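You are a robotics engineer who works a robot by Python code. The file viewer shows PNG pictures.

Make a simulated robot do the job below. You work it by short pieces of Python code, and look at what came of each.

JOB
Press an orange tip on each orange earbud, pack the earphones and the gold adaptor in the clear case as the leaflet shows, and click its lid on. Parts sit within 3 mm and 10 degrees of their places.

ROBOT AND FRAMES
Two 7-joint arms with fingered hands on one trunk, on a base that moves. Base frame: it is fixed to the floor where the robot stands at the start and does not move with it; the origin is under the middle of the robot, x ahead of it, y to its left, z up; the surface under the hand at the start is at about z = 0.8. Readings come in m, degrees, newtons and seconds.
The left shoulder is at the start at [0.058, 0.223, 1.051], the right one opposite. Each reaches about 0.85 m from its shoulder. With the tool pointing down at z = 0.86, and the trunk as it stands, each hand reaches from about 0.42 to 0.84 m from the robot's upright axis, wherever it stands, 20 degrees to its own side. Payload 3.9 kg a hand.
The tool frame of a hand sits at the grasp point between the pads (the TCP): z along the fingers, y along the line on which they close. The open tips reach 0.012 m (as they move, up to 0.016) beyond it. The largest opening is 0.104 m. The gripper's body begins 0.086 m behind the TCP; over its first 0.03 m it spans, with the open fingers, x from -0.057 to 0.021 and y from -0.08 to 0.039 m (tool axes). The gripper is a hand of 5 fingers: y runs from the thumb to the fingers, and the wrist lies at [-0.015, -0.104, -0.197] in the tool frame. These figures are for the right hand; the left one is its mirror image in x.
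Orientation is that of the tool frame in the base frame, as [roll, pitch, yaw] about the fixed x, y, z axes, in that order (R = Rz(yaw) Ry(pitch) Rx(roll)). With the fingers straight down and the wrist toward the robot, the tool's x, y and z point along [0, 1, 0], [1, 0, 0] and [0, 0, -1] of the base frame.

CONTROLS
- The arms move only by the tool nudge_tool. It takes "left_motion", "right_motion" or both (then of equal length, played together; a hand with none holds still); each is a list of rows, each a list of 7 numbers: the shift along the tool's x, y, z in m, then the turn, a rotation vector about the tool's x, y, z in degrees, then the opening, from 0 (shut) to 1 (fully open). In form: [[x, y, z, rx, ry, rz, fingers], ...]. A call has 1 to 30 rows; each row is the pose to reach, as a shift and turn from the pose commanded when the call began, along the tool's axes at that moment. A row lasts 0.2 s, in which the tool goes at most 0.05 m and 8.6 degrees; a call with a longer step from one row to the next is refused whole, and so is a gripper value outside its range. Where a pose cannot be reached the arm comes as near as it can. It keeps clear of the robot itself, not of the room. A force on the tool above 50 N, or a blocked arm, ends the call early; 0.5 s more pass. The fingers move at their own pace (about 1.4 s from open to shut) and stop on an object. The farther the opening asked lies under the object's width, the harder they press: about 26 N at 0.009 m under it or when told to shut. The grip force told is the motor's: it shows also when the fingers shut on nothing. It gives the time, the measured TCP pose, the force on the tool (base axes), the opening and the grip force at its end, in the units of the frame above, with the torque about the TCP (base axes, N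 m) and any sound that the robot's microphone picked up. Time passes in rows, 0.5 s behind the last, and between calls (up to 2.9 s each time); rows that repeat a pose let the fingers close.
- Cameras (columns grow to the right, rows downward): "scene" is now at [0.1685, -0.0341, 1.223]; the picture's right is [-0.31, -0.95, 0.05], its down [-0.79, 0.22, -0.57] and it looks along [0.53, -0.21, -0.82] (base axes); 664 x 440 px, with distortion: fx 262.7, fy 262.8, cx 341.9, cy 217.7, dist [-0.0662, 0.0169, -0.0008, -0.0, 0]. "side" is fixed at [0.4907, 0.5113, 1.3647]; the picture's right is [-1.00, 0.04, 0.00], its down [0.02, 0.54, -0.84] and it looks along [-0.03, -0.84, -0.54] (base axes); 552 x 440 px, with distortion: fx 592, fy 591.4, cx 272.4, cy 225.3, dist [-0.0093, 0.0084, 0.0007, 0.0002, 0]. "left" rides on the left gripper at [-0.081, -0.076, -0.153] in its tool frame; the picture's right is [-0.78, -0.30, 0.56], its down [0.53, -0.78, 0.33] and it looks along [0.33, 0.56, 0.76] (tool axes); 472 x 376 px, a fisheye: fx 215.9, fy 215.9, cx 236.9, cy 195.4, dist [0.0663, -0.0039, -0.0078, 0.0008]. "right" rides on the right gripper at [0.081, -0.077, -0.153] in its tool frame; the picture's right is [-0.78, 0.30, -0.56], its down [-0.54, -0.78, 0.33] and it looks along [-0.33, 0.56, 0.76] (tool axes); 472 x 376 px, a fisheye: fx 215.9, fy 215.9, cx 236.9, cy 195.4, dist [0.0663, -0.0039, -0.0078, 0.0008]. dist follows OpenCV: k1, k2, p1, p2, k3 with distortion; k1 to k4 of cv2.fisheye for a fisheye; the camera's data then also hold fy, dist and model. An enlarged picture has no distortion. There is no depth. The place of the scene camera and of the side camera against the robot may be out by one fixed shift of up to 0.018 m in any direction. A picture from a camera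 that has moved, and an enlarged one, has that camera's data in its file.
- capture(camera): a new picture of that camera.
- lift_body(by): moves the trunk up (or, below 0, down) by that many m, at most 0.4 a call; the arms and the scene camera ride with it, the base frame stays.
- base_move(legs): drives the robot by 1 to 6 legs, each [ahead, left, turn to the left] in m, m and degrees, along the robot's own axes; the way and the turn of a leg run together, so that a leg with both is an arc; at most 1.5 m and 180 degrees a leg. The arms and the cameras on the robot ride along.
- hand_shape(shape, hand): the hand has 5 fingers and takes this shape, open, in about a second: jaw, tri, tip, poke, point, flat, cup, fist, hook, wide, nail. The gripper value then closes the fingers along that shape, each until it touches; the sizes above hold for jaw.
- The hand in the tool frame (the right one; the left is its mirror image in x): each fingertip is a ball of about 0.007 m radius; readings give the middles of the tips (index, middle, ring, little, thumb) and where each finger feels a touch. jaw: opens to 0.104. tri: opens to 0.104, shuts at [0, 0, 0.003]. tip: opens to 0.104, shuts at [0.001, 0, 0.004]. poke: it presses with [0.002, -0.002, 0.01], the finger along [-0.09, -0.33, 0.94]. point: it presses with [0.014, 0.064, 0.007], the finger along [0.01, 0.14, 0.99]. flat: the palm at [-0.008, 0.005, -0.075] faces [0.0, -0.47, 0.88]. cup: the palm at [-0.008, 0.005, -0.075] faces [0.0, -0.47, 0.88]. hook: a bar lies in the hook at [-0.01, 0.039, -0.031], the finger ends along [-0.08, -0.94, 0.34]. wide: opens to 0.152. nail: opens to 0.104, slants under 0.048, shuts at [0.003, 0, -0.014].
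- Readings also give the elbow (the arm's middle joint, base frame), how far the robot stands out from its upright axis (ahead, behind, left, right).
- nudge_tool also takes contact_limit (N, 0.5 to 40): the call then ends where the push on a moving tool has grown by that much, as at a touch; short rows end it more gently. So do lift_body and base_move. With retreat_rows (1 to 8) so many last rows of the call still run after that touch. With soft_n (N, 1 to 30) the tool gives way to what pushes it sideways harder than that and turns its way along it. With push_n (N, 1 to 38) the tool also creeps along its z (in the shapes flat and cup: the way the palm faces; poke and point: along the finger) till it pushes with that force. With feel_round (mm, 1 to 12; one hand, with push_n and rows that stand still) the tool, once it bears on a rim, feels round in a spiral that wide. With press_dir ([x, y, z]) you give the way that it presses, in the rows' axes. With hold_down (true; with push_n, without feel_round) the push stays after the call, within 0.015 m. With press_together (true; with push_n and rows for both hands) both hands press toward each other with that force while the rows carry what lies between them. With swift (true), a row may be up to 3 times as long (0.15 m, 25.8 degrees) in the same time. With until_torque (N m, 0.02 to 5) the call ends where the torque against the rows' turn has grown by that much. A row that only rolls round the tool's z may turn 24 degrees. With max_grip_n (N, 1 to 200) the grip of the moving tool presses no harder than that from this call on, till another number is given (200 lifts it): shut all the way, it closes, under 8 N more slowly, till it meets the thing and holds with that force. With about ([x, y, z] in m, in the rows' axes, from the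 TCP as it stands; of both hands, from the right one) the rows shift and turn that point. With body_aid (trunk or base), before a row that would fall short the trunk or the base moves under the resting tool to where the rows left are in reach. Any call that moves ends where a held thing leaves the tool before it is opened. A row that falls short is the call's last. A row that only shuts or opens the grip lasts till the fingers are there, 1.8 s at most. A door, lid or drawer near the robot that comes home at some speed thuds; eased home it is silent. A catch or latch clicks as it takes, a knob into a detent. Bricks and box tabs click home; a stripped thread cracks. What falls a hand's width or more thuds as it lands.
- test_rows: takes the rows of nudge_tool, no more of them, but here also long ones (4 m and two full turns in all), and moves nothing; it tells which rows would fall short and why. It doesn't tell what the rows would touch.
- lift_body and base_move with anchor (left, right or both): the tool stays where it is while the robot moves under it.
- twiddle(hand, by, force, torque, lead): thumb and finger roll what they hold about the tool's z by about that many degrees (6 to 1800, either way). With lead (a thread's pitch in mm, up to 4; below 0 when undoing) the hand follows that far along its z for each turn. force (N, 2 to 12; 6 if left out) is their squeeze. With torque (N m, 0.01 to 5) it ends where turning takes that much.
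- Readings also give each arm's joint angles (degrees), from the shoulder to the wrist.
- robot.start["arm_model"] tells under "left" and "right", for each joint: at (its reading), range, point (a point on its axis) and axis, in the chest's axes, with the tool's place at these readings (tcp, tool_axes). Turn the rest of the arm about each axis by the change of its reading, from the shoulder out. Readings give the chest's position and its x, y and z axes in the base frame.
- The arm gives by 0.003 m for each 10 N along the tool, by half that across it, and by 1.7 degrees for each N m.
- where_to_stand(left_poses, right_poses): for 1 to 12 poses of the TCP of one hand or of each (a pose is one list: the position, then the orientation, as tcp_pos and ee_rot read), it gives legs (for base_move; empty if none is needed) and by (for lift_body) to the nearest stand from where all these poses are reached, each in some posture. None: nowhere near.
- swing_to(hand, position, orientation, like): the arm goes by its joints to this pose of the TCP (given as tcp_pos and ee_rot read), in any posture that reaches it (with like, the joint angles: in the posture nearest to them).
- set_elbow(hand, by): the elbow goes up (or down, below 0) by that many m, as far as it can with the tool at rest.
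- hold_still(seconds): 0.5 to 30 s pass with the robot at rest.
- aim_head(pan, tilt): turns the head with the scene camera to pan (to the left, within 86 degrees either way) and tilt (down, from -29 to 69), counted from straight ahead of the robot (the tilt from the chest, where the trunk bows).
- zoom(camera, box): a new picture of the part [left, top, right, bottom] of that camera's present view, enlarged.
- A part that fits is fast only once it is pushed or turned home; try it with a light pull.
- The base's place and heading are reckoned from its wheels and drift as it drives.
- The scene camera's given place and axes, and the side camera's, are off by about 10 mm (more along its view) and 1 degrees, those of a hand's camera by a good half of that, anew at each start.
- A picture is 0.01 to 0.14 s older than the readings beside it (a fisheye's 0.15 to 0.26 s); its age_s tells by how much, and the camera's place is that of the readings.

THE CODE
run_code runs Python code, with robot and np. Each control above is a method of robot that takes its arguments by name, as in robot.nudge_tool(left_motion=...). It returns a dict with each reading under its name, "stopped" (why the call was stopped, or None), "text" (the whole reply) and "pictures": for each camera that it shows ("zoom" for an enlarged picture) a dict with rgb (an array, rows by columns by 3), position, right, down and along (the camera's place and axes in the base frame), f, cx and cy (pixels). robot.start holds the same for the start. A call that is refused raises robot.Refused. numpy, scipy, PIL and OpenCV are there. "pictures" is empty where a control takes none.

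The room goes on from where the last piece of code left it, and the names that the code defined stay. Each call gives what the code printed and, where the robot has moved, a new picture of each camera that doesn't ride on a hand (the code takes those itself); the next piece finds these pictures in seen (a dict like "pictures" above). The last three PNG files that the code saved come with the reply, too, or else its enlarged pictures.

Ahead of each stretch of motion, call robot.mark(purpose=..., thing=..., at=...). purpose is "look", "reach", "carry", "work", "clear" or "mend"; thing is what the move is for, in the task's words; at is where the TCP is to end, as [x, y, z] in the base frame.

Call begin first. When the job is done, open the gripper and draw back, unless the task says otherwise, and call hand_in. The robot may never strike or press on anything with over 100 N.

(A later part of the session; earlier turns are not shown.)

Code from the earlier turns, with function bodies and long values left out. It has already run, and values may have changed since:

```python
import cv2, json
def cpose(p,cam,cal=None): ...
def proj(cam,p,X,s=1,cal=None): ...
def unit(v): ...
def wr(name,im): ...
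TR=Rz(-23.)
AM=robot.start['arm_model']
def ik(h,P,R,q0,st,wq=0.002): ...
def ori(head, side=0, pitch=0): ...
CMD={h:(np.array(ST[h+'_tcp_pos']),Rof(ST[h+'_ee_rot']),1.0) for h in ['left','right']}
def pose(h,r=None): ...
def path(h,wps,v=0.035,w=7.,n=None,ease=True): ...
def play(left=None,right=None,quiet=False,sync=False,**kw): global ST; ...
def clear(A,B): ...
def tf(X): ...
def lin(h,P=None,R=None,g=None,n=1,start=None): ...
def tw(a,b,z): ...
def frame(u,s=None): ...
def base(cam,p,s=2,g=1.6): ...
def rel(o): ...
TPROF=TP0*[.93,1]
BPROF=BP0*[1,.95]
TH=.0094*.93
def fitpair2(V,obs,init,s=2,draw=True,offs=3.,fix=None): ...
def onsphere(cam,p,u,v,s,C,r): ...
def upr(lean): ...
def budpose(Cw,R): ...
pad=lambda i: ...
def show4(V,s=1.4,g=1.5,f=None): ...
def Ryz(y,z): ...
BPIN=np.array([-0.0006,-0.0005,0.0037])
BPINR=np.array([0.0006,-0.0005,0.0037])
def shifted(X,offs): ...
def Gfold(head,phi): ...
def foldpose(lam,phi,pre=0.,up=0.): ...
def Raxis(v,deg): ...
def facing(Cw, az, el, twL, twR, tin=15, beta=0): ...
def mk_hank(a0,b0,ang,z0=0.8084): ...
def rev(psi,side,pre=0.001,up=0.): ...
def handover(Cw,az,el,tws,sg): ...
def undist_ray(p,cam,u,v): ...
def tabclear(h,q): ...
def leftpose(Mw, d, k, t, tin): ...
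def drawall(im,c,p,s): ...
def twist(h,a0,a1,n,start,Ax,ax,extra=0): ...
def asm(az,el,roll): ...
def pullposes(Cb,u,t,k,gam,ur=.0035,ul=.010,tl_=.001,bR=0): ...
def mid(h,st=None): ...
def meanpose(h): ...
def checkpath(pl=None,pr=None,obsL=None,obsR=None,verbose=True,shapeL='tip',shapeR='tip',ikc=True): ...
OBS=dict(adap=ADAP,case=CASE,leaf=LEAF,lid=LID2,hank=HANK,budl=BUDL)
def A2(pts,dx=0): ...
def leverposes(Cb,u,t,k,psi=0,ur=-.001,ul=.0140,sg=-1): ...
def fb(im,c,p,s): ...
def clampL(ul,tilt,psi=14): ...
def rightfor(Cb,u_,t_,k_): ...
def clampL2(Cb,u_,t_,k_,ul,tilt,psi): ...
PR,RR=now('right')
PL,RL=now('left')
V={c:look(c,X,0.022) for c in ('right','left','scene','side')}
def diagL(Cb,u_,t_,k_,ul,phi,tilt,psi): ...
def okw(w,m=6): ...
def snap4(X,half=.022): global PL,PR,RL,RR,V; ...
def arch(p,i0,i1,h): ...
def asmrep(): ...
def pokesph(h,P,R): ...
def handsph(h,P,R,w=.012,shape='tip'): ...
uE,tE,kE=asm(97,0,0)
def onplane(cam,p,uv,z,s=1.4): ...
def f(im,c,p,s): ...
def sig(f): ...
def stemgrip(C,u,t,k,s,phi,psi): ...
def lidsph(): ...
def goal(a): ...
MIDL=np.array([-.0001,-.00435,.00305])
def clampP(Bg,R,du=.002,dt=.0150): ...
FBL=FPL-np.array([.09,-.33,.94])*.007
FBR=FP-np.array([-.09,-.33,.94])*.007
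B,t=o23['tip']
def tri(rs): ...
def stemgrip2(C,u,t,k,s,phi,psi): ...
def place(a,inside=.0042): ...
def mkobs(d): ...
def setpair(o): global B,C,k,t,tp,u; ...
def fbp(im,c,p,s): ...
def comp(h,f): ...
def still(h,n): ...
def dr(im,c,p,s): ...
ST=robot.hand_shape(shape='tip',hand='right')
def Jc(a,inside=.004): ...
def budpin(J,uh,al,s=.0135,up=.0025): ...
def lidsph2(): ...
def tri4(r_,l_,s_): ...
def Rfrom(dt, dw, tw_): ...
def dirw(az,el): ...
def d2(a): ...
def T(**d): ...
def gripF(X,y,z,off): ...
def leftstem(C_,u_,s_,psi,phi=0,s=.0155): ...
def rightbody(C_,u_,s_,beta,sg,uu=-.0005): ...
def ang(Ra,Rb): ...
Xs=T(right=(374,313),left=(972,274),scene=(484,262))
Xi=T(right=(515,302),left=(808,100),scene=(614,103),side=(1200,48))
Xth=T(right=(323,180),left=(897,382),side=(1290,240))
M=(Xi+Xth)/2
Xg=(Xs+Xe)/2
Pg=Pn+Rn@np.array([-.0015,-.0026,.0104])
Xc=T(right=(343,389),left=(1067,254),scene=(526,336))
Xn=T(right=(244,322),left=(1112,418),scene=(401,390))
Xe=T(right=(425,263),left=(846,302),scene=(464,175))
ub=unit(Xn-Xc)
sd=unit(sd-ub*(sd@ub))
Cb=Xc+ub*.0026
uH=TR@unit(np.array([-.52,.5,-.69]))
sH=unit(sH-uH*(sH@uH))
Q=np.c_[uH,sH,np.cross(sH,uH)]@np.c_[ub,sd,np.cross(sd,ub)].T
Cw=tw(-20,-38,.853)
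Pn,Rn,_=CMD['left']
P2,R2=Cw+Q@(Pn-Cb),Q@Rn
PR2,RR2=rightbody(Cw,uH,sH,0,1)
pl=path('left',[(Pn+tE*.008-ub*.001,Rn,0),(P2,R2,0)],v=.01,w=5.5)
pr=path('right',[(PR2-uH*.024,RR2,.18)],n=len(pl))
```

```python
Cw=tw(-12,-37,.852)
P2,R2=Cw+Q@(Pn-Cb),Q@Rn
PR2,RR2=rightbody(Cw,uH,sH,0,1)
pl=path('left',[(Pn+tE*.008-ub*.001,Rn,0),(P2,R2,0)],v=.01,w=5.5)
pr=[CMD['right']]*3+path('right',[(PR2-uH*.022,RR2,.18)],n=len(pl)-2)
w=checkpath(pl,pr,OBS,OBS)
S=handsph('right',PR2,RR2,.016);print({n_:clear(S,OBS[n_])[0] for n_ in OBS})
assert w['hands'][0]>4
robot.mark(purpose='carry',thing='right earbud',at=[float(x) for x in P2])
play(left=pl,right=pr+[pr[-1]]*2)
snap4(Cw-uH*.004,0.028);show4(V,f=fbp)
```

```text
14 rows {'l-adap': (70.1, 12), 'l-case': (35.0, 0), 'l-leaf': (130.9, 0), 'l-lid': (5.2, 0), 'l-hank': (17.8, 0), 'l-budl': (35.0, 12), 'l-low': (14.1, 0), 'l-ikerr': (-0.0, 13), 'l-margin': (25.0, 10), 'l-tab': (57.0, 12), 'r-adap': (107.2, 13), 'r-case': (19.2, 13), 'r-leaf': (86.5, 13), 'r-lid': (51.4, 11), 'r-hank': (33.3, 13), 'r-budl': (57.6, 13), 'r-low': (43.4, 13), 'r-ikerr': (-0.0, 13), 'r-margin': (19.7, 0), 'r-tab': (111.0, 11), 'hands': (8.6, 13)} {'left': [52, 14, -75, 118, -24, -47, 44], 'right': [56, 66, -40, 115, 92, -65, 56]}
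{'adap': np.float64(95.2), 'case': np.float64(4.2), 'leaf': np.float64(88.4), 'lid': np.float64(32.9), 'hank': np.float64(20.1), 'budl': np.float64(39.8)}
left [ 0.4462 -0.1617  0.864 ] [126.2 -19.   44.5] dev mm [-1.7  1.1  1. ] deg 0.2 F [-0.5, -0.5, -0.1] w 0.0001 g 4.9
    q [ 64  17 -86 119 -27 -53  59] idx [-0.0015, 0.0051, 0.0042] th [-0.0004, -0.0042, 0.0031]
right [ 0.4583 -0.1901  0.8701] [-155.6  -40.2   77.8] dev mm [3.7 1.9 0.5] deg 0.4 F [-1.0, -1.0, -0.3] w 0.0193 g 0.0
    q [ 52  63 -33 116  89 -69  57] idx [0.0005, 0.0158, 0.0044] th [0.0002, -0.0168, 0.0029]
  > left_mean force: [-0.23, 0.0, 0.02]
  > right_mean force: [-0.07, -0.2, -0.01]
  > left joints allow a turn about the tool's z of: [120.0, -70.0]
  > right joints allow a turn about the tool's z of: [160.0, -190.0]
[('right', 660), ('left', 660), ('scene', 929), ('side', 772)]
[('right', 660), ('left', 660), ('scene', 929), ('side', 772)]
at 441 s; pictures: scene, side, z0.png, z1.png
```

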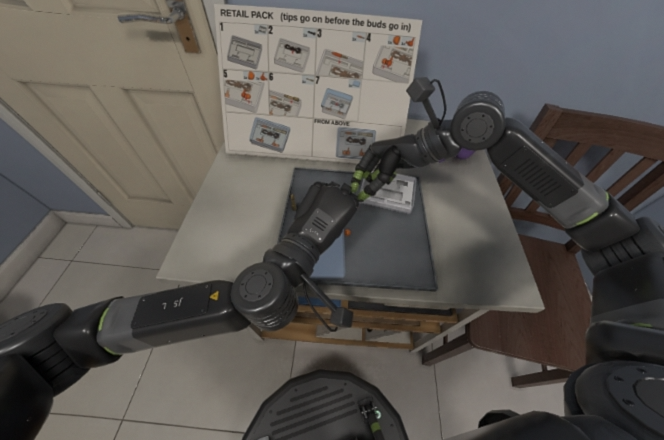

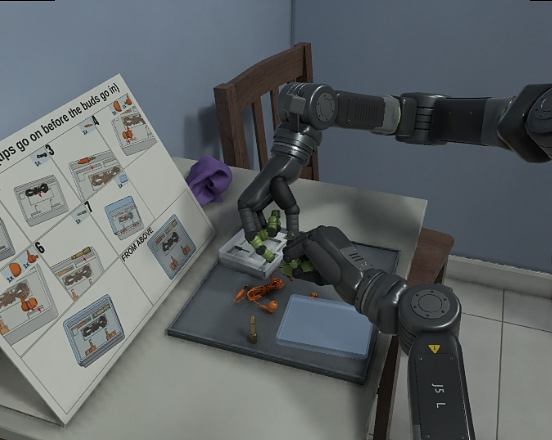

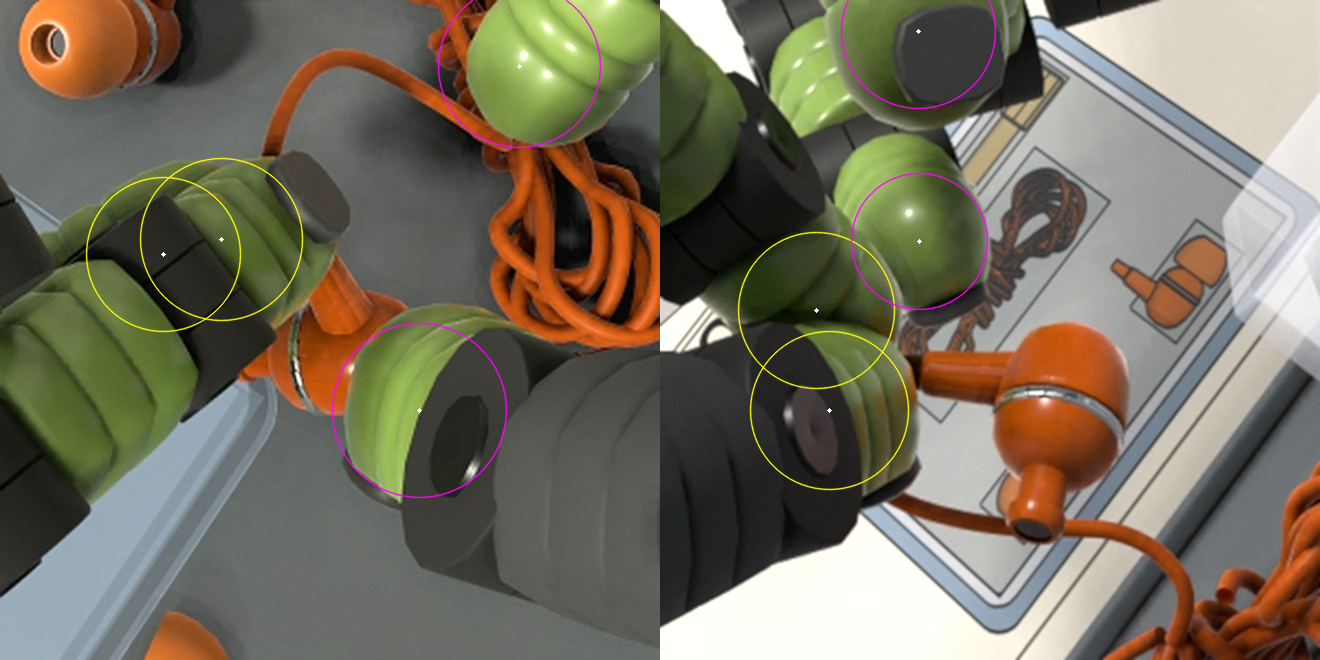

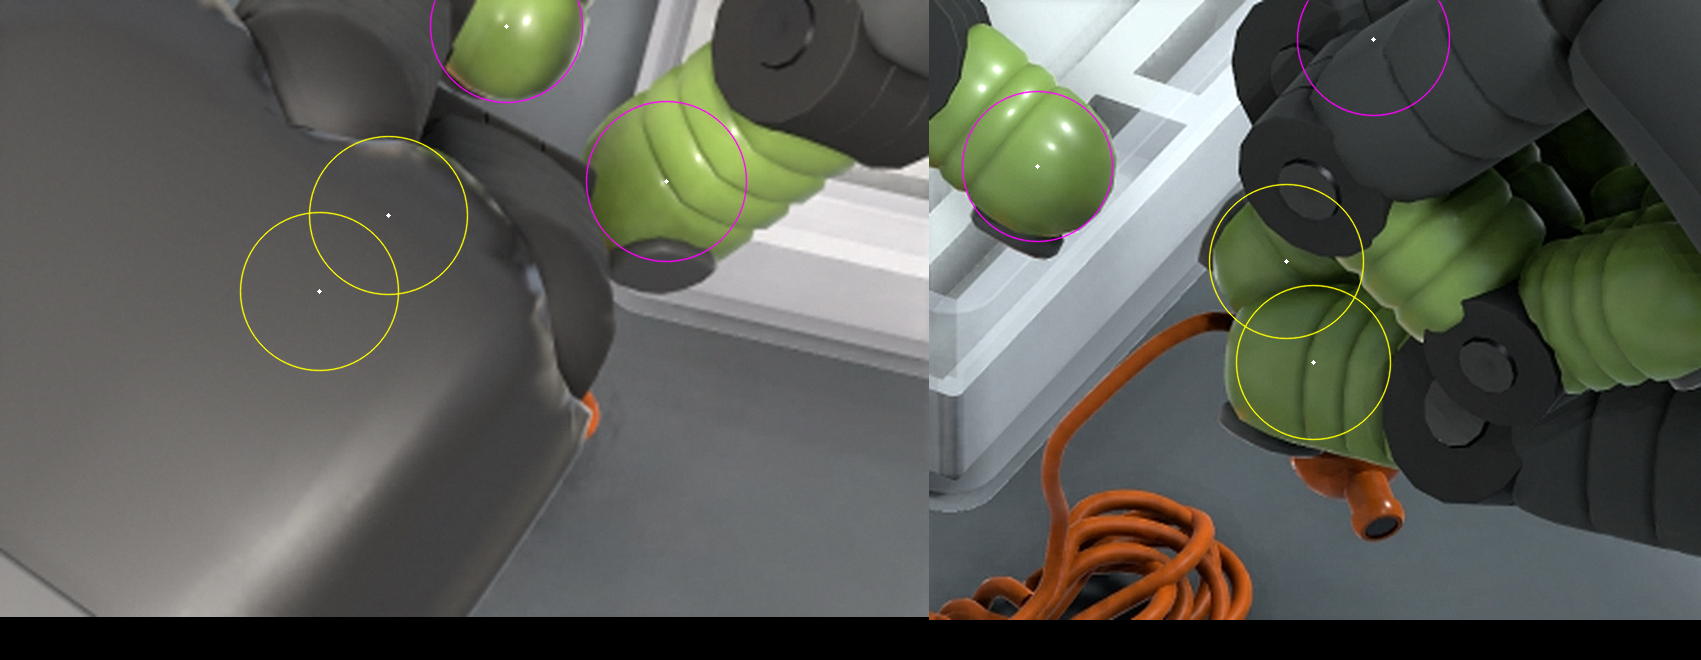

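```python
Xn=T(left=(1031,529),side=(1382,526))
Xi=T(right=(540,68),left=(917,238),side=(1038,165),scene=(510,28));Xth=T(right=(428,392),left=(912,45),scene=(660,178))
obs=mkobs({('bud','left'):{'body':[(993,430),(998,385),(1012,350),(1040,326),(1075,324),(1108,342),(1125,380),(1128,420),(1118,458),(1095,480),(1068,489),(1005,462)],'ring':[(1000,400),(1030,391),(1065,393),(1098,408),(1120,432)],'end':(1031,529),'lip':[(1007,515),(1063,520),(1050,540)]},
('bud','right'):{'body':[(270,360),(275,390),(295,408),(325,416),(375,292),(402,300)],'ring':[(297,325),(292,355),(297,385),(312,408)]},
('bud','side'):{'body':[(1292,465),(1310,487),(1340,498)],'end':(1382,526),'lip':[(1352,518),(1404,518),(1375,541)]}})
ob=fitpair2(V,{**obs,('tip','left'):{}},{'tip':(B,t),'bud':(Cw,uH)},s=1.4);C,u=ob['bud']
print('C',np.round(tf(C),1),'u',np.round(TR.T@u,2),'end',np.round(tf(C+u*.0123),1))
# stem direction: point on the stem seen in left and right
def stemdir(C,u,pts):
    F=frame(u);best=None
    for a in np.arange(0,360,1.):
        s_=F[:,1]*np.cos(np.radians(a))+F[:,2]*np.sin(np.radians(a));e=0
        for c,(uv,s0) in pts.items():
            dx={'left':660,'side':929}.get(c,0);p0=proj(c,V[c],C-u*.002+s_*s0,1.4)[0];e+=np.sum((p0-np.array(uv)+[dx,0])**2)
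        if best is None or e<best[0]: best=(e,s_)
    print('stem err px',np.sqrt(best[0]));return best[1]
sd=stemdir(C,u,{'left':((925,372),.0135),'right':((322,272),.011)});print('stem',np.round(TR.T@sd,2))
M=(Xi+Xth)/2;print(np.round(tf(M),1),np.round(tf(mid('right')),1))
print('tool: C',np.round(RR.T@(C-M)*1e3,1),np.round(RR.T@(C-mid('right'))*1e3,1),'u',np.round(RR.T@u,2),'s',np.round(RR.T@sd,2))
```

```text
[-20.9 -28.2  28. ] [ 0.1  0.3  0.  -0.3]
[ 17.4 -40.5  49.4] [-1.  -0.1  0.8 -0.1 -0.2 -0.2  0.3 -0.4]
[ -8.7 -54.1  60.2] [-0.4  0.   0.5 -0.2 -0.2 -0.4]
rms 1.04 offsets [[3.0, 1.8], [3.5, 2.5], [0.0, 0.0], [1.5, 3.9]] scale % [-0.  -2.2]
C [-12.1 -37.2  35.5] u [-0.59  0.74 -0.31] end [-19.4 -28.   31.8]
stem err px 59.194701998068574
stem [0.53 0.65 0.54]
[  4.3 -47.3  54.8] [  3.5 -47.4  55.1]
tool: C [-2.5 -3.5 27. ] [-2.7 -2.7 26.8] u [ 0.45 -0.08  0.89] s [ 0.76  0.56 -0.33]
at 441 s; pictures: none, as the robot has not moved
```

```python
def ray(c,uv):
    dx={'left':660,'side':929}.get(c,0);X=onplane(c,V[c],(uv[0]-dx,uv[1]),0.70);o=cpose(V[c],c)[0];return unit(X-o)
def linedir(d):
    N=np.array([unit(np.cross(ray(c,a),ray(c,b))) for c,(a,b) in d.items()]);v=np.linalg.svd(N)[2][-1]
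    c,(a,b)=list(d.items())[0]
    return v if v@(ray(c,b)-ray(c,a))>0 else -v
sd=linedir({'left':((1005,378),(925,372)),'right':((343,315),(320,268))});print('stem',np.round(TR.T@sd,2))
u=linedir({'left':((1072,360),(1031,529)),'right':((380,350),(240,368)),'side':((1350,455),(1382,526))});print('u',np.round(TR.T@u,2),u@sd)
Xr=T(left=(1061,418),right=(326,357));Xn=T(left=(1031,529),side=(1382,526),right=(236,368))
print(np.round(TR.T@unit(Xn-Xr),2),np.linalg.norm(Xn-Xr))
sd=unit(sd-u*(sd@u));C=(Xr-u*.0024+Xn-u*.0123)/2
print('tool: C',np.round(RR.T@(C-M)*1e3,1),'u',np.round(RR.T@u,2),'s',np.round(RR.T@sd,2))
PL_,RL_,_=CMD['left']
for beta in (0,-15):
    P_,R_=rightbody(C,u,sd,beta,1);print(beta,ang(R_,CMD['right'][1]),clear(handsph('left',PL_,RL_,.001),handsph('right',P_,R_,.016)),{n_:clear(handsph('right',P_,R_,.016),OBS[n_])[0] for n_ in ('case','hank')})
```

```text
stem [0.35 0.55 0.76]
u [-0.65  0.71 -0.28] -0.048203999986452556
[-13.5 -37.   30.8] [ 0.5 -0.4 -0.5 -0.4]
[-20.3 -29.2  27.4] [ 1.2 -0.2 -0.2 -0.6 -1.2 -0.6]
[-0.63  0.71 -0.32] 0.010904673375735623
tool: C [-6.2 -2.7 29.5] u [ 0.45 -0.16  0.88] s [ 0.88  0.28 -0.39]
0 31.07085797517665 (np.float64(7.4), 15, 15) {'case': np.float64(-18.2), 'hank': np.float64(8.0)}
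-15 20.957975336651472 (np.float64(7.4), 15, 15) {'case': np.float64(-10.4), 'hank': np.float64(9.2)}
at 441 s; pictures: none, as the robot has not moved
```

```python
off=CMD['right'][0]-(M-RR@np.array([.0003,-.0005,.0036]))   # command minus seen
print(off*1e3)
for dl in ((0,0,8),(-5,0,8),(-8,3,6),(-4,4,10)):
  for beta in (-27,-35):
    dv=TR@np.array(dl)*1e-3;P_,R_=rightbody(C+dv,u,sd,beta,1);S=handsph('right',P_,R_,.016);q,e,_,m=ik('right',P_,R_,np.array(ST['right_joint angles']),ST)
    print(dl,beta,round(ang(R_,CMD['right'][1])),clear(handsph('left',PL_+dv,RL_,.001),S),{n_:clear(S,OBS[n_])[0] for n_ in ('case','hank')},round(m),tabclear('right',q),np.round(np.linalg.norm(C+dv+sd*.018-tw(17,-24,.821))*1e3))
```

```text
[-4.6373  0.608  -1.4213]
(0, 0, 8) -27 18 (np.float64(6.1), 1, 17) {'case': np.float64(-1.3), 'hank': np.float64(17.6)} 37 105 51.0
(0, 0, 8) -35 21 (np.float64(4.5), 1, 17) {'case': np.float64(4.7), 'hank': np.float64(17.6)} 34 124 51.0
(-5, 0, 8) -27 18 (np.float64(6.1), 1, 17) {'case': np.float64(-1.0), 'hank': np.float64(18.7)} 37 105 54.0
(-5, 0, 8) -35 21 (np.float64(4.5), 1, 17) {'case': np.float64(5.1), 'hank': np.float64(18.7)} 34 124 54.0
(-8, 3, 6) -27 18 (np.float64(6.1), 1, 17) {'case': np.float64(-3.8), 'hank': np.float64(17.9)} 37 103 54.0
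(-8, 3, 6) -35 21 (np.float64(4.5), 1, 17) {'case': np.float64(3.1), 'hank': np.float64(18.4)} 34 122 54.0
(-4, 4, 10) -27 18 (np.float64(6.1), 1, 17) {'case': np.float64(0.5), 'hank': np.float64(20.7)} 37 105 55.0
(-4, 4, 10) -35 21 (np.float64(4.5), 1, 17) {'case': np.float64(7.5), 'hank': np.float64(21.0)} 34 125 55.0
at 441 s; pictures: none, as the robot has not moved
```

```python
dv=tE*.013;P_,R_=rightbody(C+dv,u,sd,-30,1)
Pa=P_+off*.7-R_[:,2]*.005
pl=lin('left',PL_+dv,n=5);pr=path('right',[(Pa-R_[:,2]*.005,R_,.17),(Pa,R_,.17)],n=6)
w=checkpath(pl,[(P-off*.7,R,g) for P,R,g in pr],OBS,OBS)
robot.mark(purpose='reach',thing='right earbud',at=[float(x) for x in P_])
play(left=pl,right=pr+[pr[-1]]*2)
snap4(C+dv,0.026);show4(V,f=fbp)
```

```text
6 rows {'l-adap': (71.6, 0), 'l-case': (52.0, 0), 'l-leaf': (154.0, 0), 'l-lid': (30.8, 0), 'l-hank': (35.3, 0), 'l-budl': (36.5, 0), 'l-low': (31.7, 0), 'l-ikerr': (-0.0, 5), 'l-margin': (24.7, 5), 'l-tab': (61.0, 0), 'r-adap': (98.4, 5), 'r-case': (9.0, 5), 'r-leaf': (72.4, 4), 'r-lid': (37.4, 5), 'r-hank': (23.0, 5), 'r-budl': (44.3, 5), 'r-low': (32.9, 5), 'r-ikerr': (-0.0, 5), 'r-margin': (31.1, 0), 'r-tab': (103.0, 0), 'hands': (5.7, 5)} {'left': [56, 15, -77, 119, -23, -50, 47], 'right': [84, 61, -71, 104, 106, -74, 57]}
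left [ 0.4478 -0.1633  0.8768] [126.2 -19.   44.5] dev mm [-0.1 -0.5  0.8] deg 0.2 F [-0.2, 0.0, -0.4] w 0.0001 g 5.8
    q [ 66  16 -86 120 -25 -54  58] idx [-0.0022, 0.0059, 0.0035] th [0.0003, -0.0036, 0.0023]
right [ 0.4506 -0.1804  0.8624] [-136.1  -30.6   70.6] dev mm [2.7 0.4 0.4] deg 0.3 F [0.0, 0.1, -0.6] w 0.0193 g 0.1
    q [ 63  53 -40 105  94 -89  60] idx [0.0005, 0.0158, 0.0044] th [0.0002, -0.0168, 0.0029]
  > left_mean force: [0.19, 0.27, -0.18]
  > right_mean force: [0.31, 0.21, 0.27]
  > left joints allow a turn about the tool's z of: [120.0, -70.0]
  > right joints allow a turn about the tool's z of: [120.0, -130.0]
[('right', 660), ('left', 660), ('scene', 929), ('side', 772)]
[('right', 660), ('left', 660), ('scene', 929), ('side', 772)]
at 443 s; pictures: scene, side, z0.png, z1.png
```

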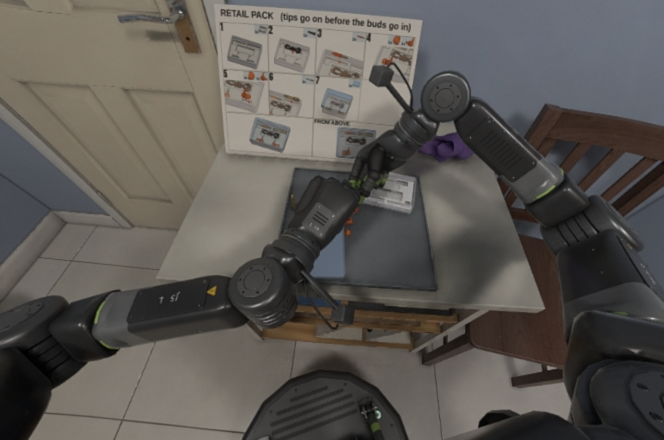

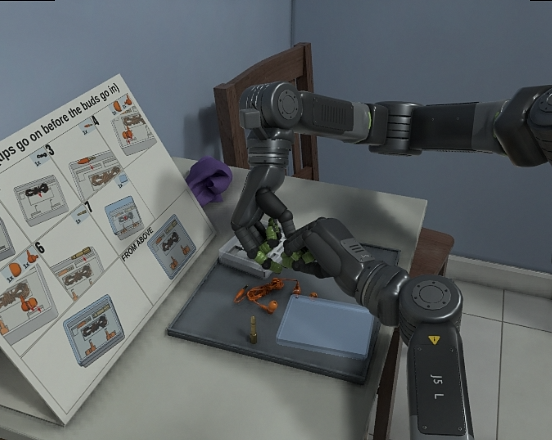

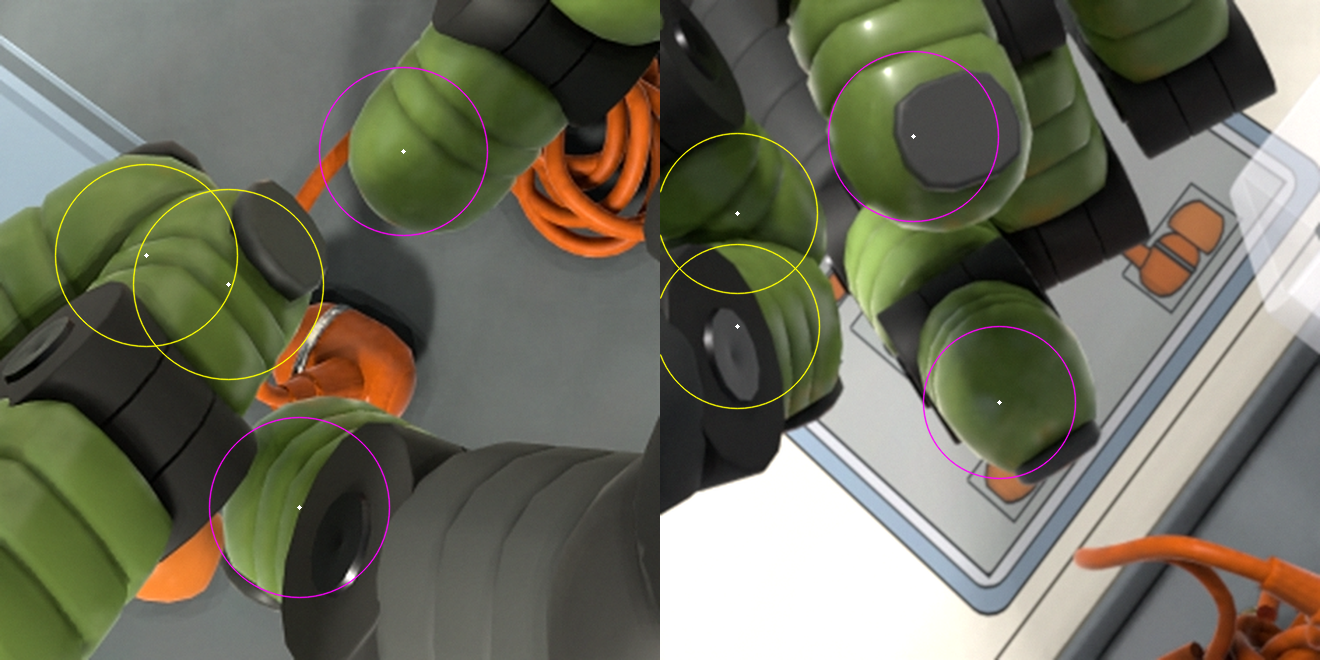

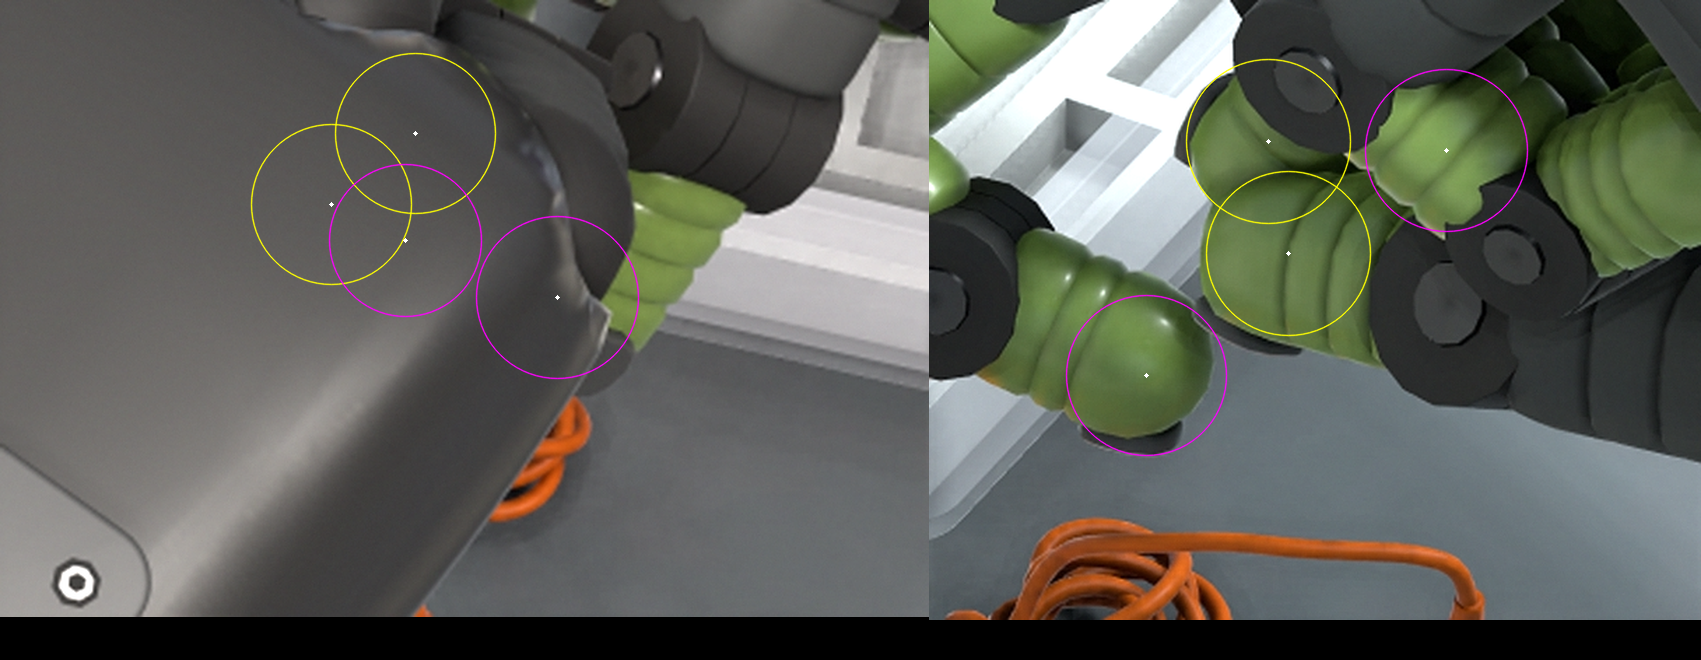

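```python
snap4(tw(-25,-40,.818),0.04)
print(tf(pose('left',ST)[0]),tf(pose('right',ST)[0]))
```

```text
[('right', 660), ('left', 660), ('scene', 929), ('side', 772)]
[-15.3 -26.6  62.8] [ -6.1 -41.2  48.4]
at 443 s; pictures: z0.png, z1.png
```

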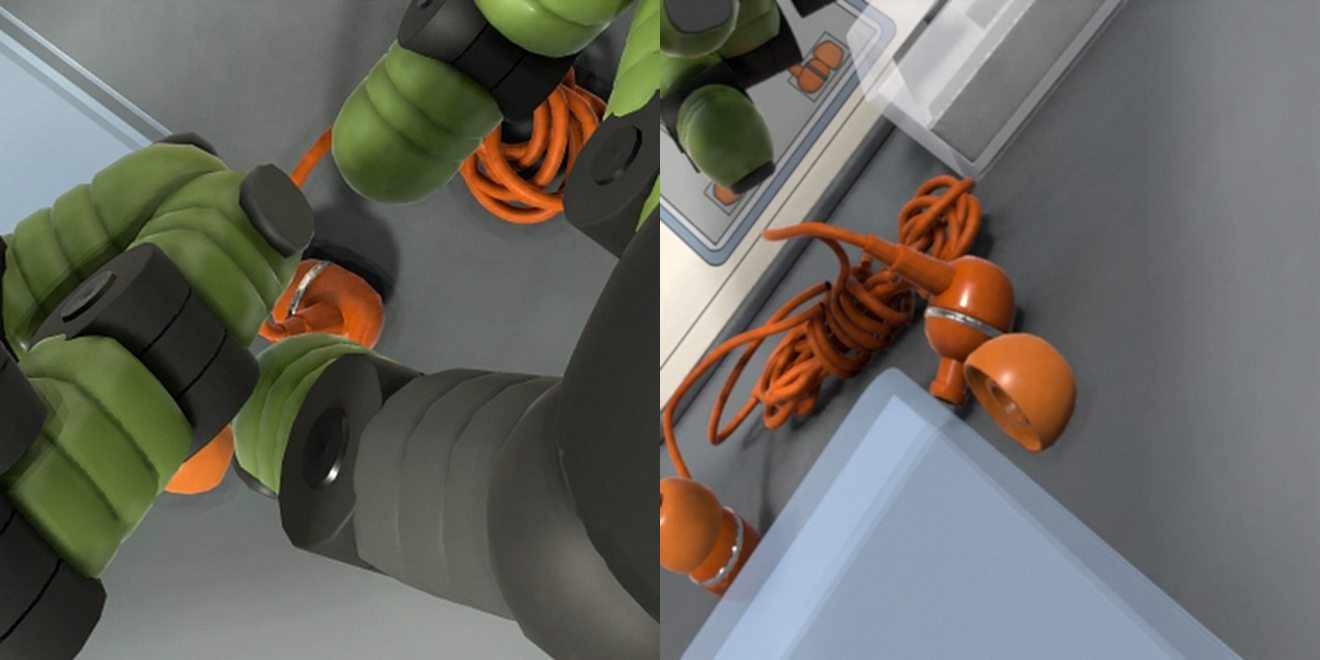

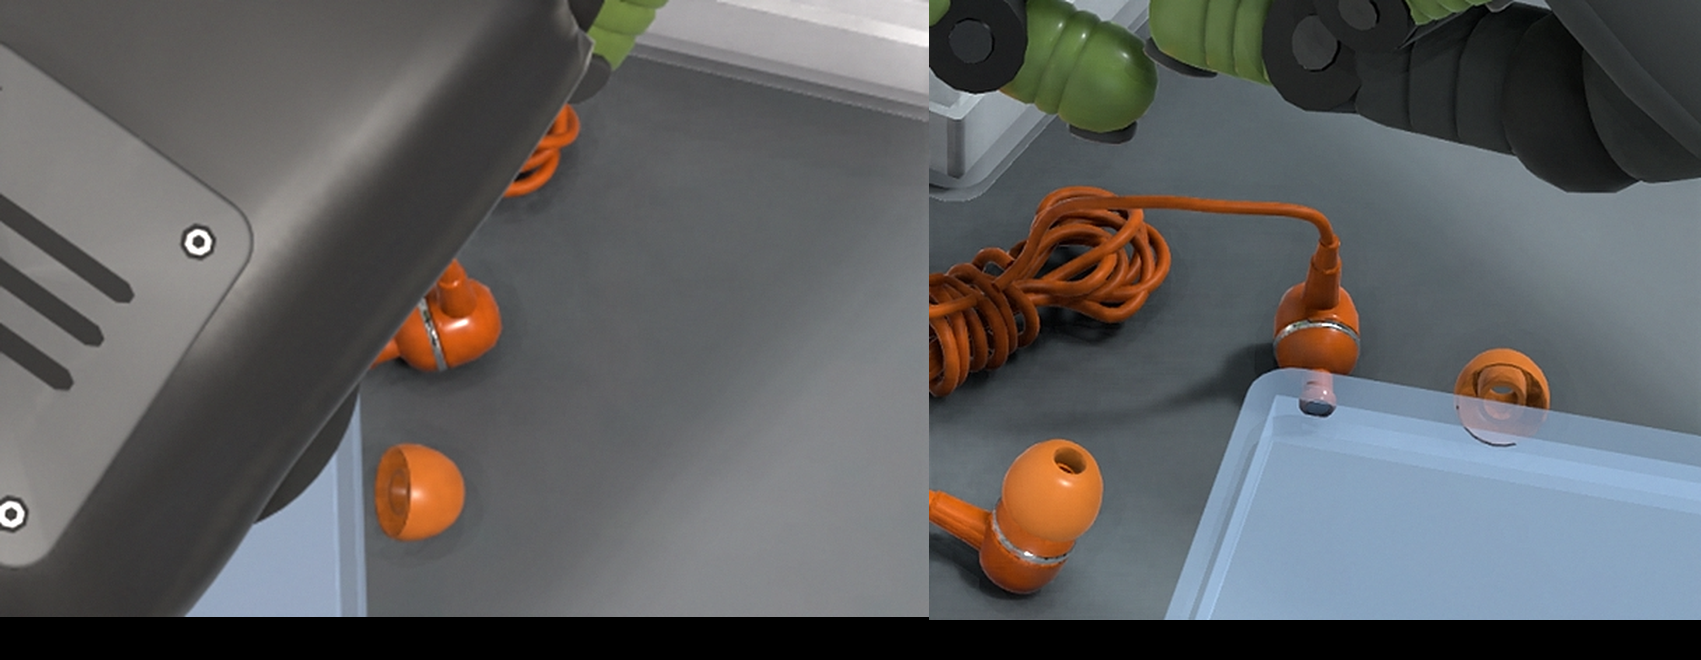

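```python
Cb=T(left=(969,308),side=(1317,330),scene=(448,326),right=(330,305))
Nz=T(left=(946,398),side=(1317,406))
St=T(left=(867,243),side=(1329,243))
Tp=T(left=(1022,390),side=(1502,397),scene=(418,492))
for c,uv in (('left',(1022-660,390)),('side',(1502-929,397)),('scene',(418,492))): print(c,tf(onplane(c,V[c],uv,.8144)))
for c,uv in (('left',(969-660,308)),('side',(1317-929,330)),('scene',(448,326))): print(c,tf(onplane(c,V[c],uv,.8144)))
print(BPIN,BPINR,MIDL,FBR,FBL)
```

```text
[-25.1 -39.    1.1] [-0.1  0.3 -0.1  0.2  0.5 -0.4 -0.1  0.4]
[-29.  -28.3  -1.9] [ 0.  0. -0. -0.]
[-26.9 -37.6  17.4] [ 0.   0.1  0.  -0.1]
[-51.1 -36.8  -0.1] [-0.1  0.2 -0.1 -0.1  0.2  0.1]
left [-52.1 -37.    0.4]
side [-51.4 -36.    0.4]
scene [-51.4 -36.5   0.4]
left [-22.8 -39.1   0.4]
side [-24.8 -40.2   0.4]
scene [-25.2 -38.5   0.4]
[-0.0006 -0.0005  0.0037] [ 0.0006 -0.0005  0.0037] [-0.0001 -0.0043  0.0031] [0.0026 0.0003 0.0034] [-0.0026  0.0003  0.0034]
at 443 s; pictures: none, as the robot has not moved
```

```python
import types
g_=dict(globals())
print([k for k,v in g_.items() if isinstance(v,types.FunctionType)])
for k_,v in g_.items():
    if isinstance(v,np.ndarray) and v.shape==(3,) and np.abs(v).max()<0.03 and not k_.startswith('_'): print(k_,np.round(v*1e3,1),end='; ')
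print()
print(np.round(np.array(TPROF)*1e3,1).tolist(),TH,np.round(np.array(BPROF)*1e3,1).tolist())
print(ST['text'])
```

```text
['save', 'least_squares', 'Rcam', 'ray', 'tri', 'onz', 'zoom', 'info', 'Rof', 'tipsW', 'cpose', 'meta', 'add', 'T', 'cray', 'proj', 'BA', 'unit', 'T2', 'T2e', 'OZ', 'caseframe', 'cf', 'vert', 'ortho', 'wr', 'Rz', 'rodr', 'fk', 'ik', 'Rx', 'Ry', 'ori', 'eul', 'chk', 'ikbest', 'stand', 'rayraw', 'show', 'ov_pts', 'pose', 'path', 'rows', 'rep', 'play', 'test', 'seg', 'handsph', 'clear', 'low', 'meet', 'look', 'now', 'tf', 'still', 'mid', 'lin', 'tl', 'syncz', 'tw', 'frame', 'revolve', 'hull_draw', 'ring_draw', 'draw_bud', 'draw_tip', 'base', 'align', 'views', 'sdist', 'dirv', 'parts', 'fitpair', 'rel', 'aim', 'online', 'standpose', 'A2', 'mk_adap', 'f', 'A_', 'reltri', 'fitpair2', 'ang', 'onsphere', 'upr', 'budpose', 'pad', 'show4', 'Ryz', 'drawall', 'shifted', 'Gfold', 'foldpose', 'Raxis', 'facing', 'mk_hank', 'rev', 'handover', 'undist_ray', 'tabclear', 'leftpose', 'twist', 'asm', 'pullposes', 'meanpose', 'checkpath', 'leverposes', 'fb', 'clampL', 'rightfor', 'clampL2', 'diagL', 'dr', 'okw', 'snap4', 'arch', 'asmrep', 'pokesph', '_hs', 'onplane', 'sig', 'stemgrip', 'lidsph', 'goal', 'clampP', 'tri3', 'stemgrip2', 'place', 'mkobs', 'setpair', 'fbp', 'comp', 'Jc', 'budpin', 'lidsph2', 'tri4', 'Rfrom', 'dirw', 'd2', 'gripF', 'leftstem', 'rightbody', 'stemdir', 'linedir']
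BUDc [-0.5 -1.1  8.1]; baseT [-3.5 -2.  -6.8]; off [-4.6  0.6 -1.4]; cBt [-6.1  0.8  8.8]; baseT2 [ 2.4 -1.7 -6.1]; lat [0.5 1.2 0. ]; offL [ 1.2 -1.   0. ]; BPIN [-0.6 -0.5  3.7]; BPINR [ 0.6 -0.5  3.7]; Lt [-1.7 -0.8  3.3]; bTt [5.7 1.9 2.9]; C_R [-0.   0.   2.8]; offR [-2.  0.  0.]; FP [ 2. -2. 10.]; MB [-0.8 -1.2  3.6]; MIDL [-0.1 -4.4  3.1]; FPL [-2. -2. 10.]; FBL [-2.6  0.3  3.4]; FBR [2.6 0.3 3.4]; dz [-0.5 -0.3  1.6]; dv [ 0.  0. 13.]; 
[[0.0, 5.9], [0.9, 6.0], [2.8, 5.9], [4.6, 5.4], [6.5, 4.6], [7.9, 3.7], [8.7, 2.8]] 0.008742000000000002 [[-6.8, 0.1], [-6.5, 2.3], [-5.7, 4.0], [-4.3, 5.2], [-2.5, 5.7], [0.0, 5.7], [3.0, 5.7], [4.5, 5.3], [6.0, 4.1], [6.8, 2.7], [7.2, 2.0], [10.5, 2.0], [10.6, 2.3], [12.0, 2.3], [12.3, 2.0]]
clock: 442.7
left_tcp_pos: [0.4478, -0.1633, 0.8768]
left_ee_rot: [126.2, -19.0, 44.5]
left_wrist_force: [-0.2, 0.0, -0.4]
left_mean force: [0.19, 0.27, -0.18]
left_wrist_torque: [0.0, 0.03, 0.0]
left_grip_width: 0.0001
left_grasp_force: 5.8
left_shape: tip
left_fingertips: [[-0.0022, 0.0059, 0.0035], [0.0075, -0.002, -0.0586], [0.0246, -0.0037, -0.0645], [0.0365, -0.0052, -0.0697], [0.0003, -0.0036, 0.0023]]
left_joint angles: [65.6, 16.3, -85.5, 119.8, -24.8, -54.0, 58.1]
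left_elbow: [0.3215, 0.2957, 0.8697]
right_tcp_pos: [0.4506, -0.1804, 0.8624]
right_ee_rot: [-136.1, -30.6, 70.6]
right_wrist_force: [0.0, 0.1, -0.6]
right_mean force: [0.31, 0.21, 0.27]
right_wrist_torque: [-0.03, 0.03, -0.02]
right_grip_width: 0.0193
right_grasp_force: 0.1
right_shape: tip
right_fingertips: [[0.0005, 0.0158, 0.0044], [-0.0092, -0.0038, -0.0472], [-0.0243, -0.007, -0.0549], [-0.0354, -0.0074, -0.0614], [0.0002, -0.0168, 0.0029]]
right_joint angles: [62.7, 53.0, -40.3, 104.7, 94.0, -89.0, 60.4]
right_elbow: [0.2339, -0.4787, 0.935]
left joints allow a turn about the tool's z of: [120.0, -70.0]
right joints allow a turn about the tool's z of: [120.0, -130.0]
trunk travel left (down, up): [-0.171, 0.221]
robot x, y, heading: [0.0013, 0.0006, 0.0]
stands out: [0.533, 0.425, 0.355, 0.558]
chest position: [0.0217, -0.0019, 1.0525]
chest axes: [[0.9847, 0.0003, -0.1742], [0.0, 1.0, 0.0015], [0.1742, -0.0015, 0.9847]]
head pan, tilt: [-18.1, 45.9]
at 443 s; pictures: none, as the robot has not moved
```

```python
NBR=np.array([.003,-.001,-.012]);NBL=np.array([-.003,-.001,-.012])
print({k:len(v) for k,v in OBS.items()})
def pairpose(Cw,d,twR,twL,bR,bL,gap=.0098):
    RR=Rfrom(d2(bR),d,twR);RL=Rfrom(d2(bL),-d,twL)
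    return Cw-RR@NBR,RR,Cw+d*gap-RL@NBL,RL
Cw=tw(-20,-25,.858)
for bR,bL in ((10,-5),(25,-5),(10,15),(25,15),(25,35),(10,35)):
    d=dirw(160,0);out=[]
    for dt in range(0,360,15):
        PR_,RR_,PL_,RL_=pairpose(Cw,d,0,dt,bR,bL)
        out.append((dt,clear(handsph('right',PR_,RR_,.0115,'nail'),handsph('left',PL_,RL_,.0105,'nail'))[0]))
    print(bR,bL,[o for o in out if o[1]>-1.5])
print('inner-inner')
for bR,bL in ((10,180),(10,165),(25,165),(10,90)):
    d=dirw(160,0);out=[]
    for dt in range(0,360,15):
        PR_,RR_,PL_,RL_=pairpose(Cw,d,0,dt,bR,bL)
        out.append((dt,clear(handsph('right',PR_,RR_,.0115,'nail'),handsph('left',PL_,RL_,.0105,'nail'))[0]))
    print(bR,bL,[o for o in out if o[1]>-1.5])
```

```text
{'adap': 8, 'case': 99, 'leaf': 352, 'lid': 414, 'hank': 30, 'budl': 3}
10 -5 []
25 -5 []
10 15 []
25 15 []
25 35 [(105, np.float64(-0.1)), (120, np.float64(-1.2))]
10 35 [(105, np.float64(-0.2))]
inner-inner
10 180 []
10 165 [(45, np.float64(0.1)), (60, np.float64(2.0)), (75, np.float64(3.9)), (90, np.float64(3.2)), (105, np.float64(1.7)), (120, np.float64(-0.3)), (240, np.float64(-0.2)), (255, np.float64(1.8)), (270, np.float64(3.6)), (285, np.float64(3.9)), (300, np.float64(1.9)), (315, np.float64(0.1))]
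25 165 [(30, np.float64(-1.2)), (45, np.float64(0.4)), (60, np.float64(2.1)), (75, np.float64(4.0)), (90, np.float64(4.5)), (105, np.float64(2.4)), (120, np.float64(0.4)), (135, np.float64(-1.2)), (240, np.float64(0.2)), (255, np.float64(2.1)), (270, np.float64(4.2)), (285, np.float64(4.5)), (300, np.float64(2.6)), (315, np.float64(0.7)), (330, np.float64(-1.3))]
10 90 [(30, np.float64(-0.5)), (45, np.float64(1.1)), (60, np.float64(3.0)), (75, np.float64(5.0)), (90, np.float64(4.3)), (105, np.float64(2.5)), (120, np.float64(0.8)), (135, np.float64(-0.6)), (150, np.float64(-1.4)), (210, np.float64(-1.3)), (225, np.float64(0.4)), (240, np.float64(2.5)), (255, np.float64(4.7)), (270, np.float64(5.3)), (285, np.float64(3.3)), (300, np.float64(1.3)), (315, np.float64(-0.4))]
at 443 s; pictures: none, as the robot has not moved
```

```python
print(AM['left']['range'])
Tw=tw(-51.2,-36.6,.8144)
rng=np.random.default_rng(0)
rg=np.array(AM['left']['range'])
def ikmulti(h,P,R,n=12):
    rg=np.array(AM[h]['range']);out=[]
    seeds=[np.array(ST[h+'_joint angles'])]+[rg[:,0]+(rg[:,1]-rg[:,0])*rng.uniform(.1,.9,7) for _ in range(n)]
    for q0 in seeds:
        q,e,er,m=ik(h,P,R,q0,ST)
        out.append((e+er,-m,q))
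    out.sort(key=lambda o:(round(o[0]*2)/2,o[1]));return out[0]
for hd in (-110,-130,-150,-170,-185,-198):
    row=[]
    for sd in (-25,0,25):
        R=ori(hd,sd,0);e,m,q=ikmulti('left',Tw-R@NBL,R,8);row.append((sd,round(e,1),round(-m),q.round().astype(int).tolist()))
    print(hd,row)
for sd in (0,15,25,35,45):
    R=ori(-18,sd,0);e,m,q=ikmulti('left',Tw-R@NBL,R,6);print('inner tilt',sd,round(e,1),round(-m),q.round().astype(int).tolist(),tabclear('left',q))
```

```text
[[-66.0, 170.0], [-23.0, 147.0], [-147.0, 147.0], [2.0, 144.0], [-164.0, 164.0], [-115.0, 115.0], [-172.0, 172.0]]
-110 [(-25, np.float64(0.0), 15, [83, -8, -75, 56, 109, -86, -41]), (0, np.float64(0.0), 27, [88, 4, -83, 83, 98, -63, -36]), (25, np.float64(0.0), 33, [82, 10, -81, 103, 66, -56, -26])]
-130 [(-25, np.float64(0.0), 3, [92, -20, -90, 34, -54, 97, 113]), (0, np.float64(0.0), 21, [88, -2, -82, 71, 108, -75, -61]), (25, np.float64(0.0), 33, [91, 10, -89, 94, 96, -48, -60])]
-150 [(-25, np.float64(18.1), 0, [92, -23, -90, 33, 121, -104, -81]), (0, np.float64(0.0), 14, [94, -9, -90, 59, -58, 83, 95]), (25, np.float64(0.0), 29, [97, 6, -97, 83, -56, 53, 85])]
-170 [(-25, np.float64(35.9), 0, [93, -23, -90, 40, -65, 109, 87]), (0, np.float64(0.0), 5, [94, -18, -89, 46, 119, -98, -105]), (25, np.float64(0.0), 22, [93, -1, -90, 70, -54, 74, 65])]
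-185 [(-25, np.float64(45.6), 0, [93, -23, -90, 45, -71, 113, 77]), (0, np.float64(2.8), 0, [94, -23, -90, 39, -63, 106, 61]), (25, np.float64(0.0), 16, [97, -7, -97, 59, -45, 84, 48])]
-198 [(-25, np.float64(50.7), 0, [94, -23, -91, 50, -76, 115, 68]), (0, np.float64(12.0), 0, [94, -23, -90, 42, -67, 109, 52]), (25, np.float64(0.0), 9, [92, -14, -88, 49, 124, -100, -141])]
inner tilt 0 0.0 20 [89, -3, -90, 103, 43, -91, 86] 129
inner tilt 15 0.0 11 [102, -12, -100, 96, 54, -93, 87] 150
inner tilt 25 0.0 5 [103, -18, -102, 90, 55, -99, 82] 142
inner tilt 35 19.2 0 [49, -23, -68, 90, -24, -115, 25] 45
inner tilt 45 14.8 0 [92, -23, -99, 83, 40, -115, 65] 117
at 443 s; pictures: none, as the robot has not moved
```

```python
for gap in (.0098,.0135):
  for bR,bL in ((0,90),(10,90),(0,180),(10,180),(0,165),(10,0),(25,0),(25,15)):
    d=dirw(160,0);out=[]
    for dt in range(0,360,15):
        PR_,RR_,PL_,RL_=pairpose(Cw,d,0,dt,bR,bL,gap)
        c=clear(handsph('right',PR_,RR_,.0115,'nail'),handsph('left',PL_,RL_,.0105,'nail'));out.append((float(c[0]),dt,c[1],c[2]))
    out.sort(reverse=True);print(gap,bR,bL,out[:5])
```

```text
0.0098 0 90 [(4.9, 270, 15, 0), (4.8, 75, 0, 15), (4.5, 255, 0, 0), (3.8, 90, 15, 15), (2.8, 285, 15, 0)]
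0.0098 10 90 [(5.3, 270, 15, 0), (5.0, 75, 0, 15), (4.7, 255, 0, 0), (4.3, 90, 15, 15), (3.3, 285, 15, 0)]
0.0098 0 180 [(-3.3, 180, 15, 0), (-4.1, 195, 0, 15), (-4.1, 165, 15, 0), (-4.9, 210, 3, 17), (-4.9, 150, 17, 3)]
0.0098 10 180 [(-2.9, 225, 6, 20), (-3.0, 180, 0, 15), (-3.6, 165, 15, 0), (-3.7, 210, 0, 15), (-3.8, 195, 0, 15)]
0.0098 0 165 [(-1.4, 255, 8, 22), (-1.8, 240, 6, 20), (-2.0, 330, 15, 15), (-2.3, 30, 11, 8), (-2.5, 120, 21, 7)]
0.0098 10 0 [(-3.9, 195, 0, 0), (-4.2, 180, 15, 15), (-5.4, 165, 15, 15), (-5.6, 210, 3, 33), (-6.5, 120, 20, 21)]
0.0098 25 0 [(-2.8, 120, 15, 15), (-3.5, 195, 0, 0), (-3.8, 180, 15, 15), (-4.3, 135, 18, 20), (-4.8, 165, 15, 15)]
0.0098 25 15 [(-2.1, 120, 15, 15), (-3.0, 180, 15, 15), (-3.1, 195, 0, 0), (-3.2, 210, 3, 33), (-3.5, 135, 15, 15)]
0.0135 0 90 [(7.4, 270, 15, 0), (7.3, 75, 0, 15), (7.0, 255, 0, 0), (6.6, 90, 15, 15), (5.6, 285, 15, 0)]
0.0135 10 90 [(7.8, 270, 15, 0), (7.5, 75, 0, 15), (7.2, 255, 0, 0), (7.0, 90, 15, 15), (6.1, 285, 15, 0)]
0.0135 0 180 [(0.2, 180, 15, 0), (-0.4, 195, 0, 15), (-0.4, 165, 15, 0), (-1.2, 210, 3, 17), (-1.2, 150, 17, 3)]
0.0135 10 180 [(0.6, 225, 6, 20), (0.5, 180, 0, 15), (-0.0, 210, 0, 15), (0.0, 165, 15, 0), (-0.1, 195, 0, 15)]
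0.0135 0 165 [(2.2, 255, 8, 22), (1.7, 240, 7, 20), (1.4, 330, 15, 15), (1.1, 270, 10, 24), (1.1, 120, 21, 7)]
0.0135 10 0 [(-0.8, 180, 15, 15), (-1.7, 165, 15, 15), (-1.9, 195, 0, 35), (-3.0, 150, 18, 18), (-3.0, 120, 20, 21)]
0.0135 25 0 [(-0.4, 180, 15, 15), (-0.9, 135, 18, 20), (-1.2, 165, 15, 15), (-1.3, 150, 15, 15), (-2.0, 195, 0, 35)]
0.0135 25 15 [(0.5, 195, 0, 0), (0.4, 180, 15, 15), (0.1, 120, 15, 36), (0.0, 135, 15, 15), (-0.3, 165, 15, 15)]
at 443 s; pictures: none, as the robot has not moved
```

```python
V0=V
im=base('left',V['left'],1.4,1.5);ims=base('side',V['side'],1.4,1.5)
sp=[(1329,243),(1322,219),(1295,211),(1250,208),(1190,205),(1130,202),(1080,200),(1050,211),(1030,245),(1005,280)]
for i,p in enumerate(sp):
    zs=np.linspace(.815,.845,7);X=np.array([onplane('side',V['side'],(p[0]-929,p[1]),z) for z in zs]);uv=proj('left',V['left'],X,1.4)
    for j in range(len(zs)): cv2.circle(im,tuple(int(v) for v in uv[j]),2,(255,255,255) if j%2 else (0,255,0),-1)
    cv2.polylines(im,[uv.astype(np.int32)],False,(0,255,255),1);cv2.putText(im,str(i),tuple(int(v) for v in uv[-1]),0,.45,(255,255,0),1)
wr('z0.png',cv2.resize(im[100:400,0:400],None,fx=3,fy=3,interpolation=cv2.INTER_CUBIC))
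```

```text
at 443 s; pictures: z0.png
```

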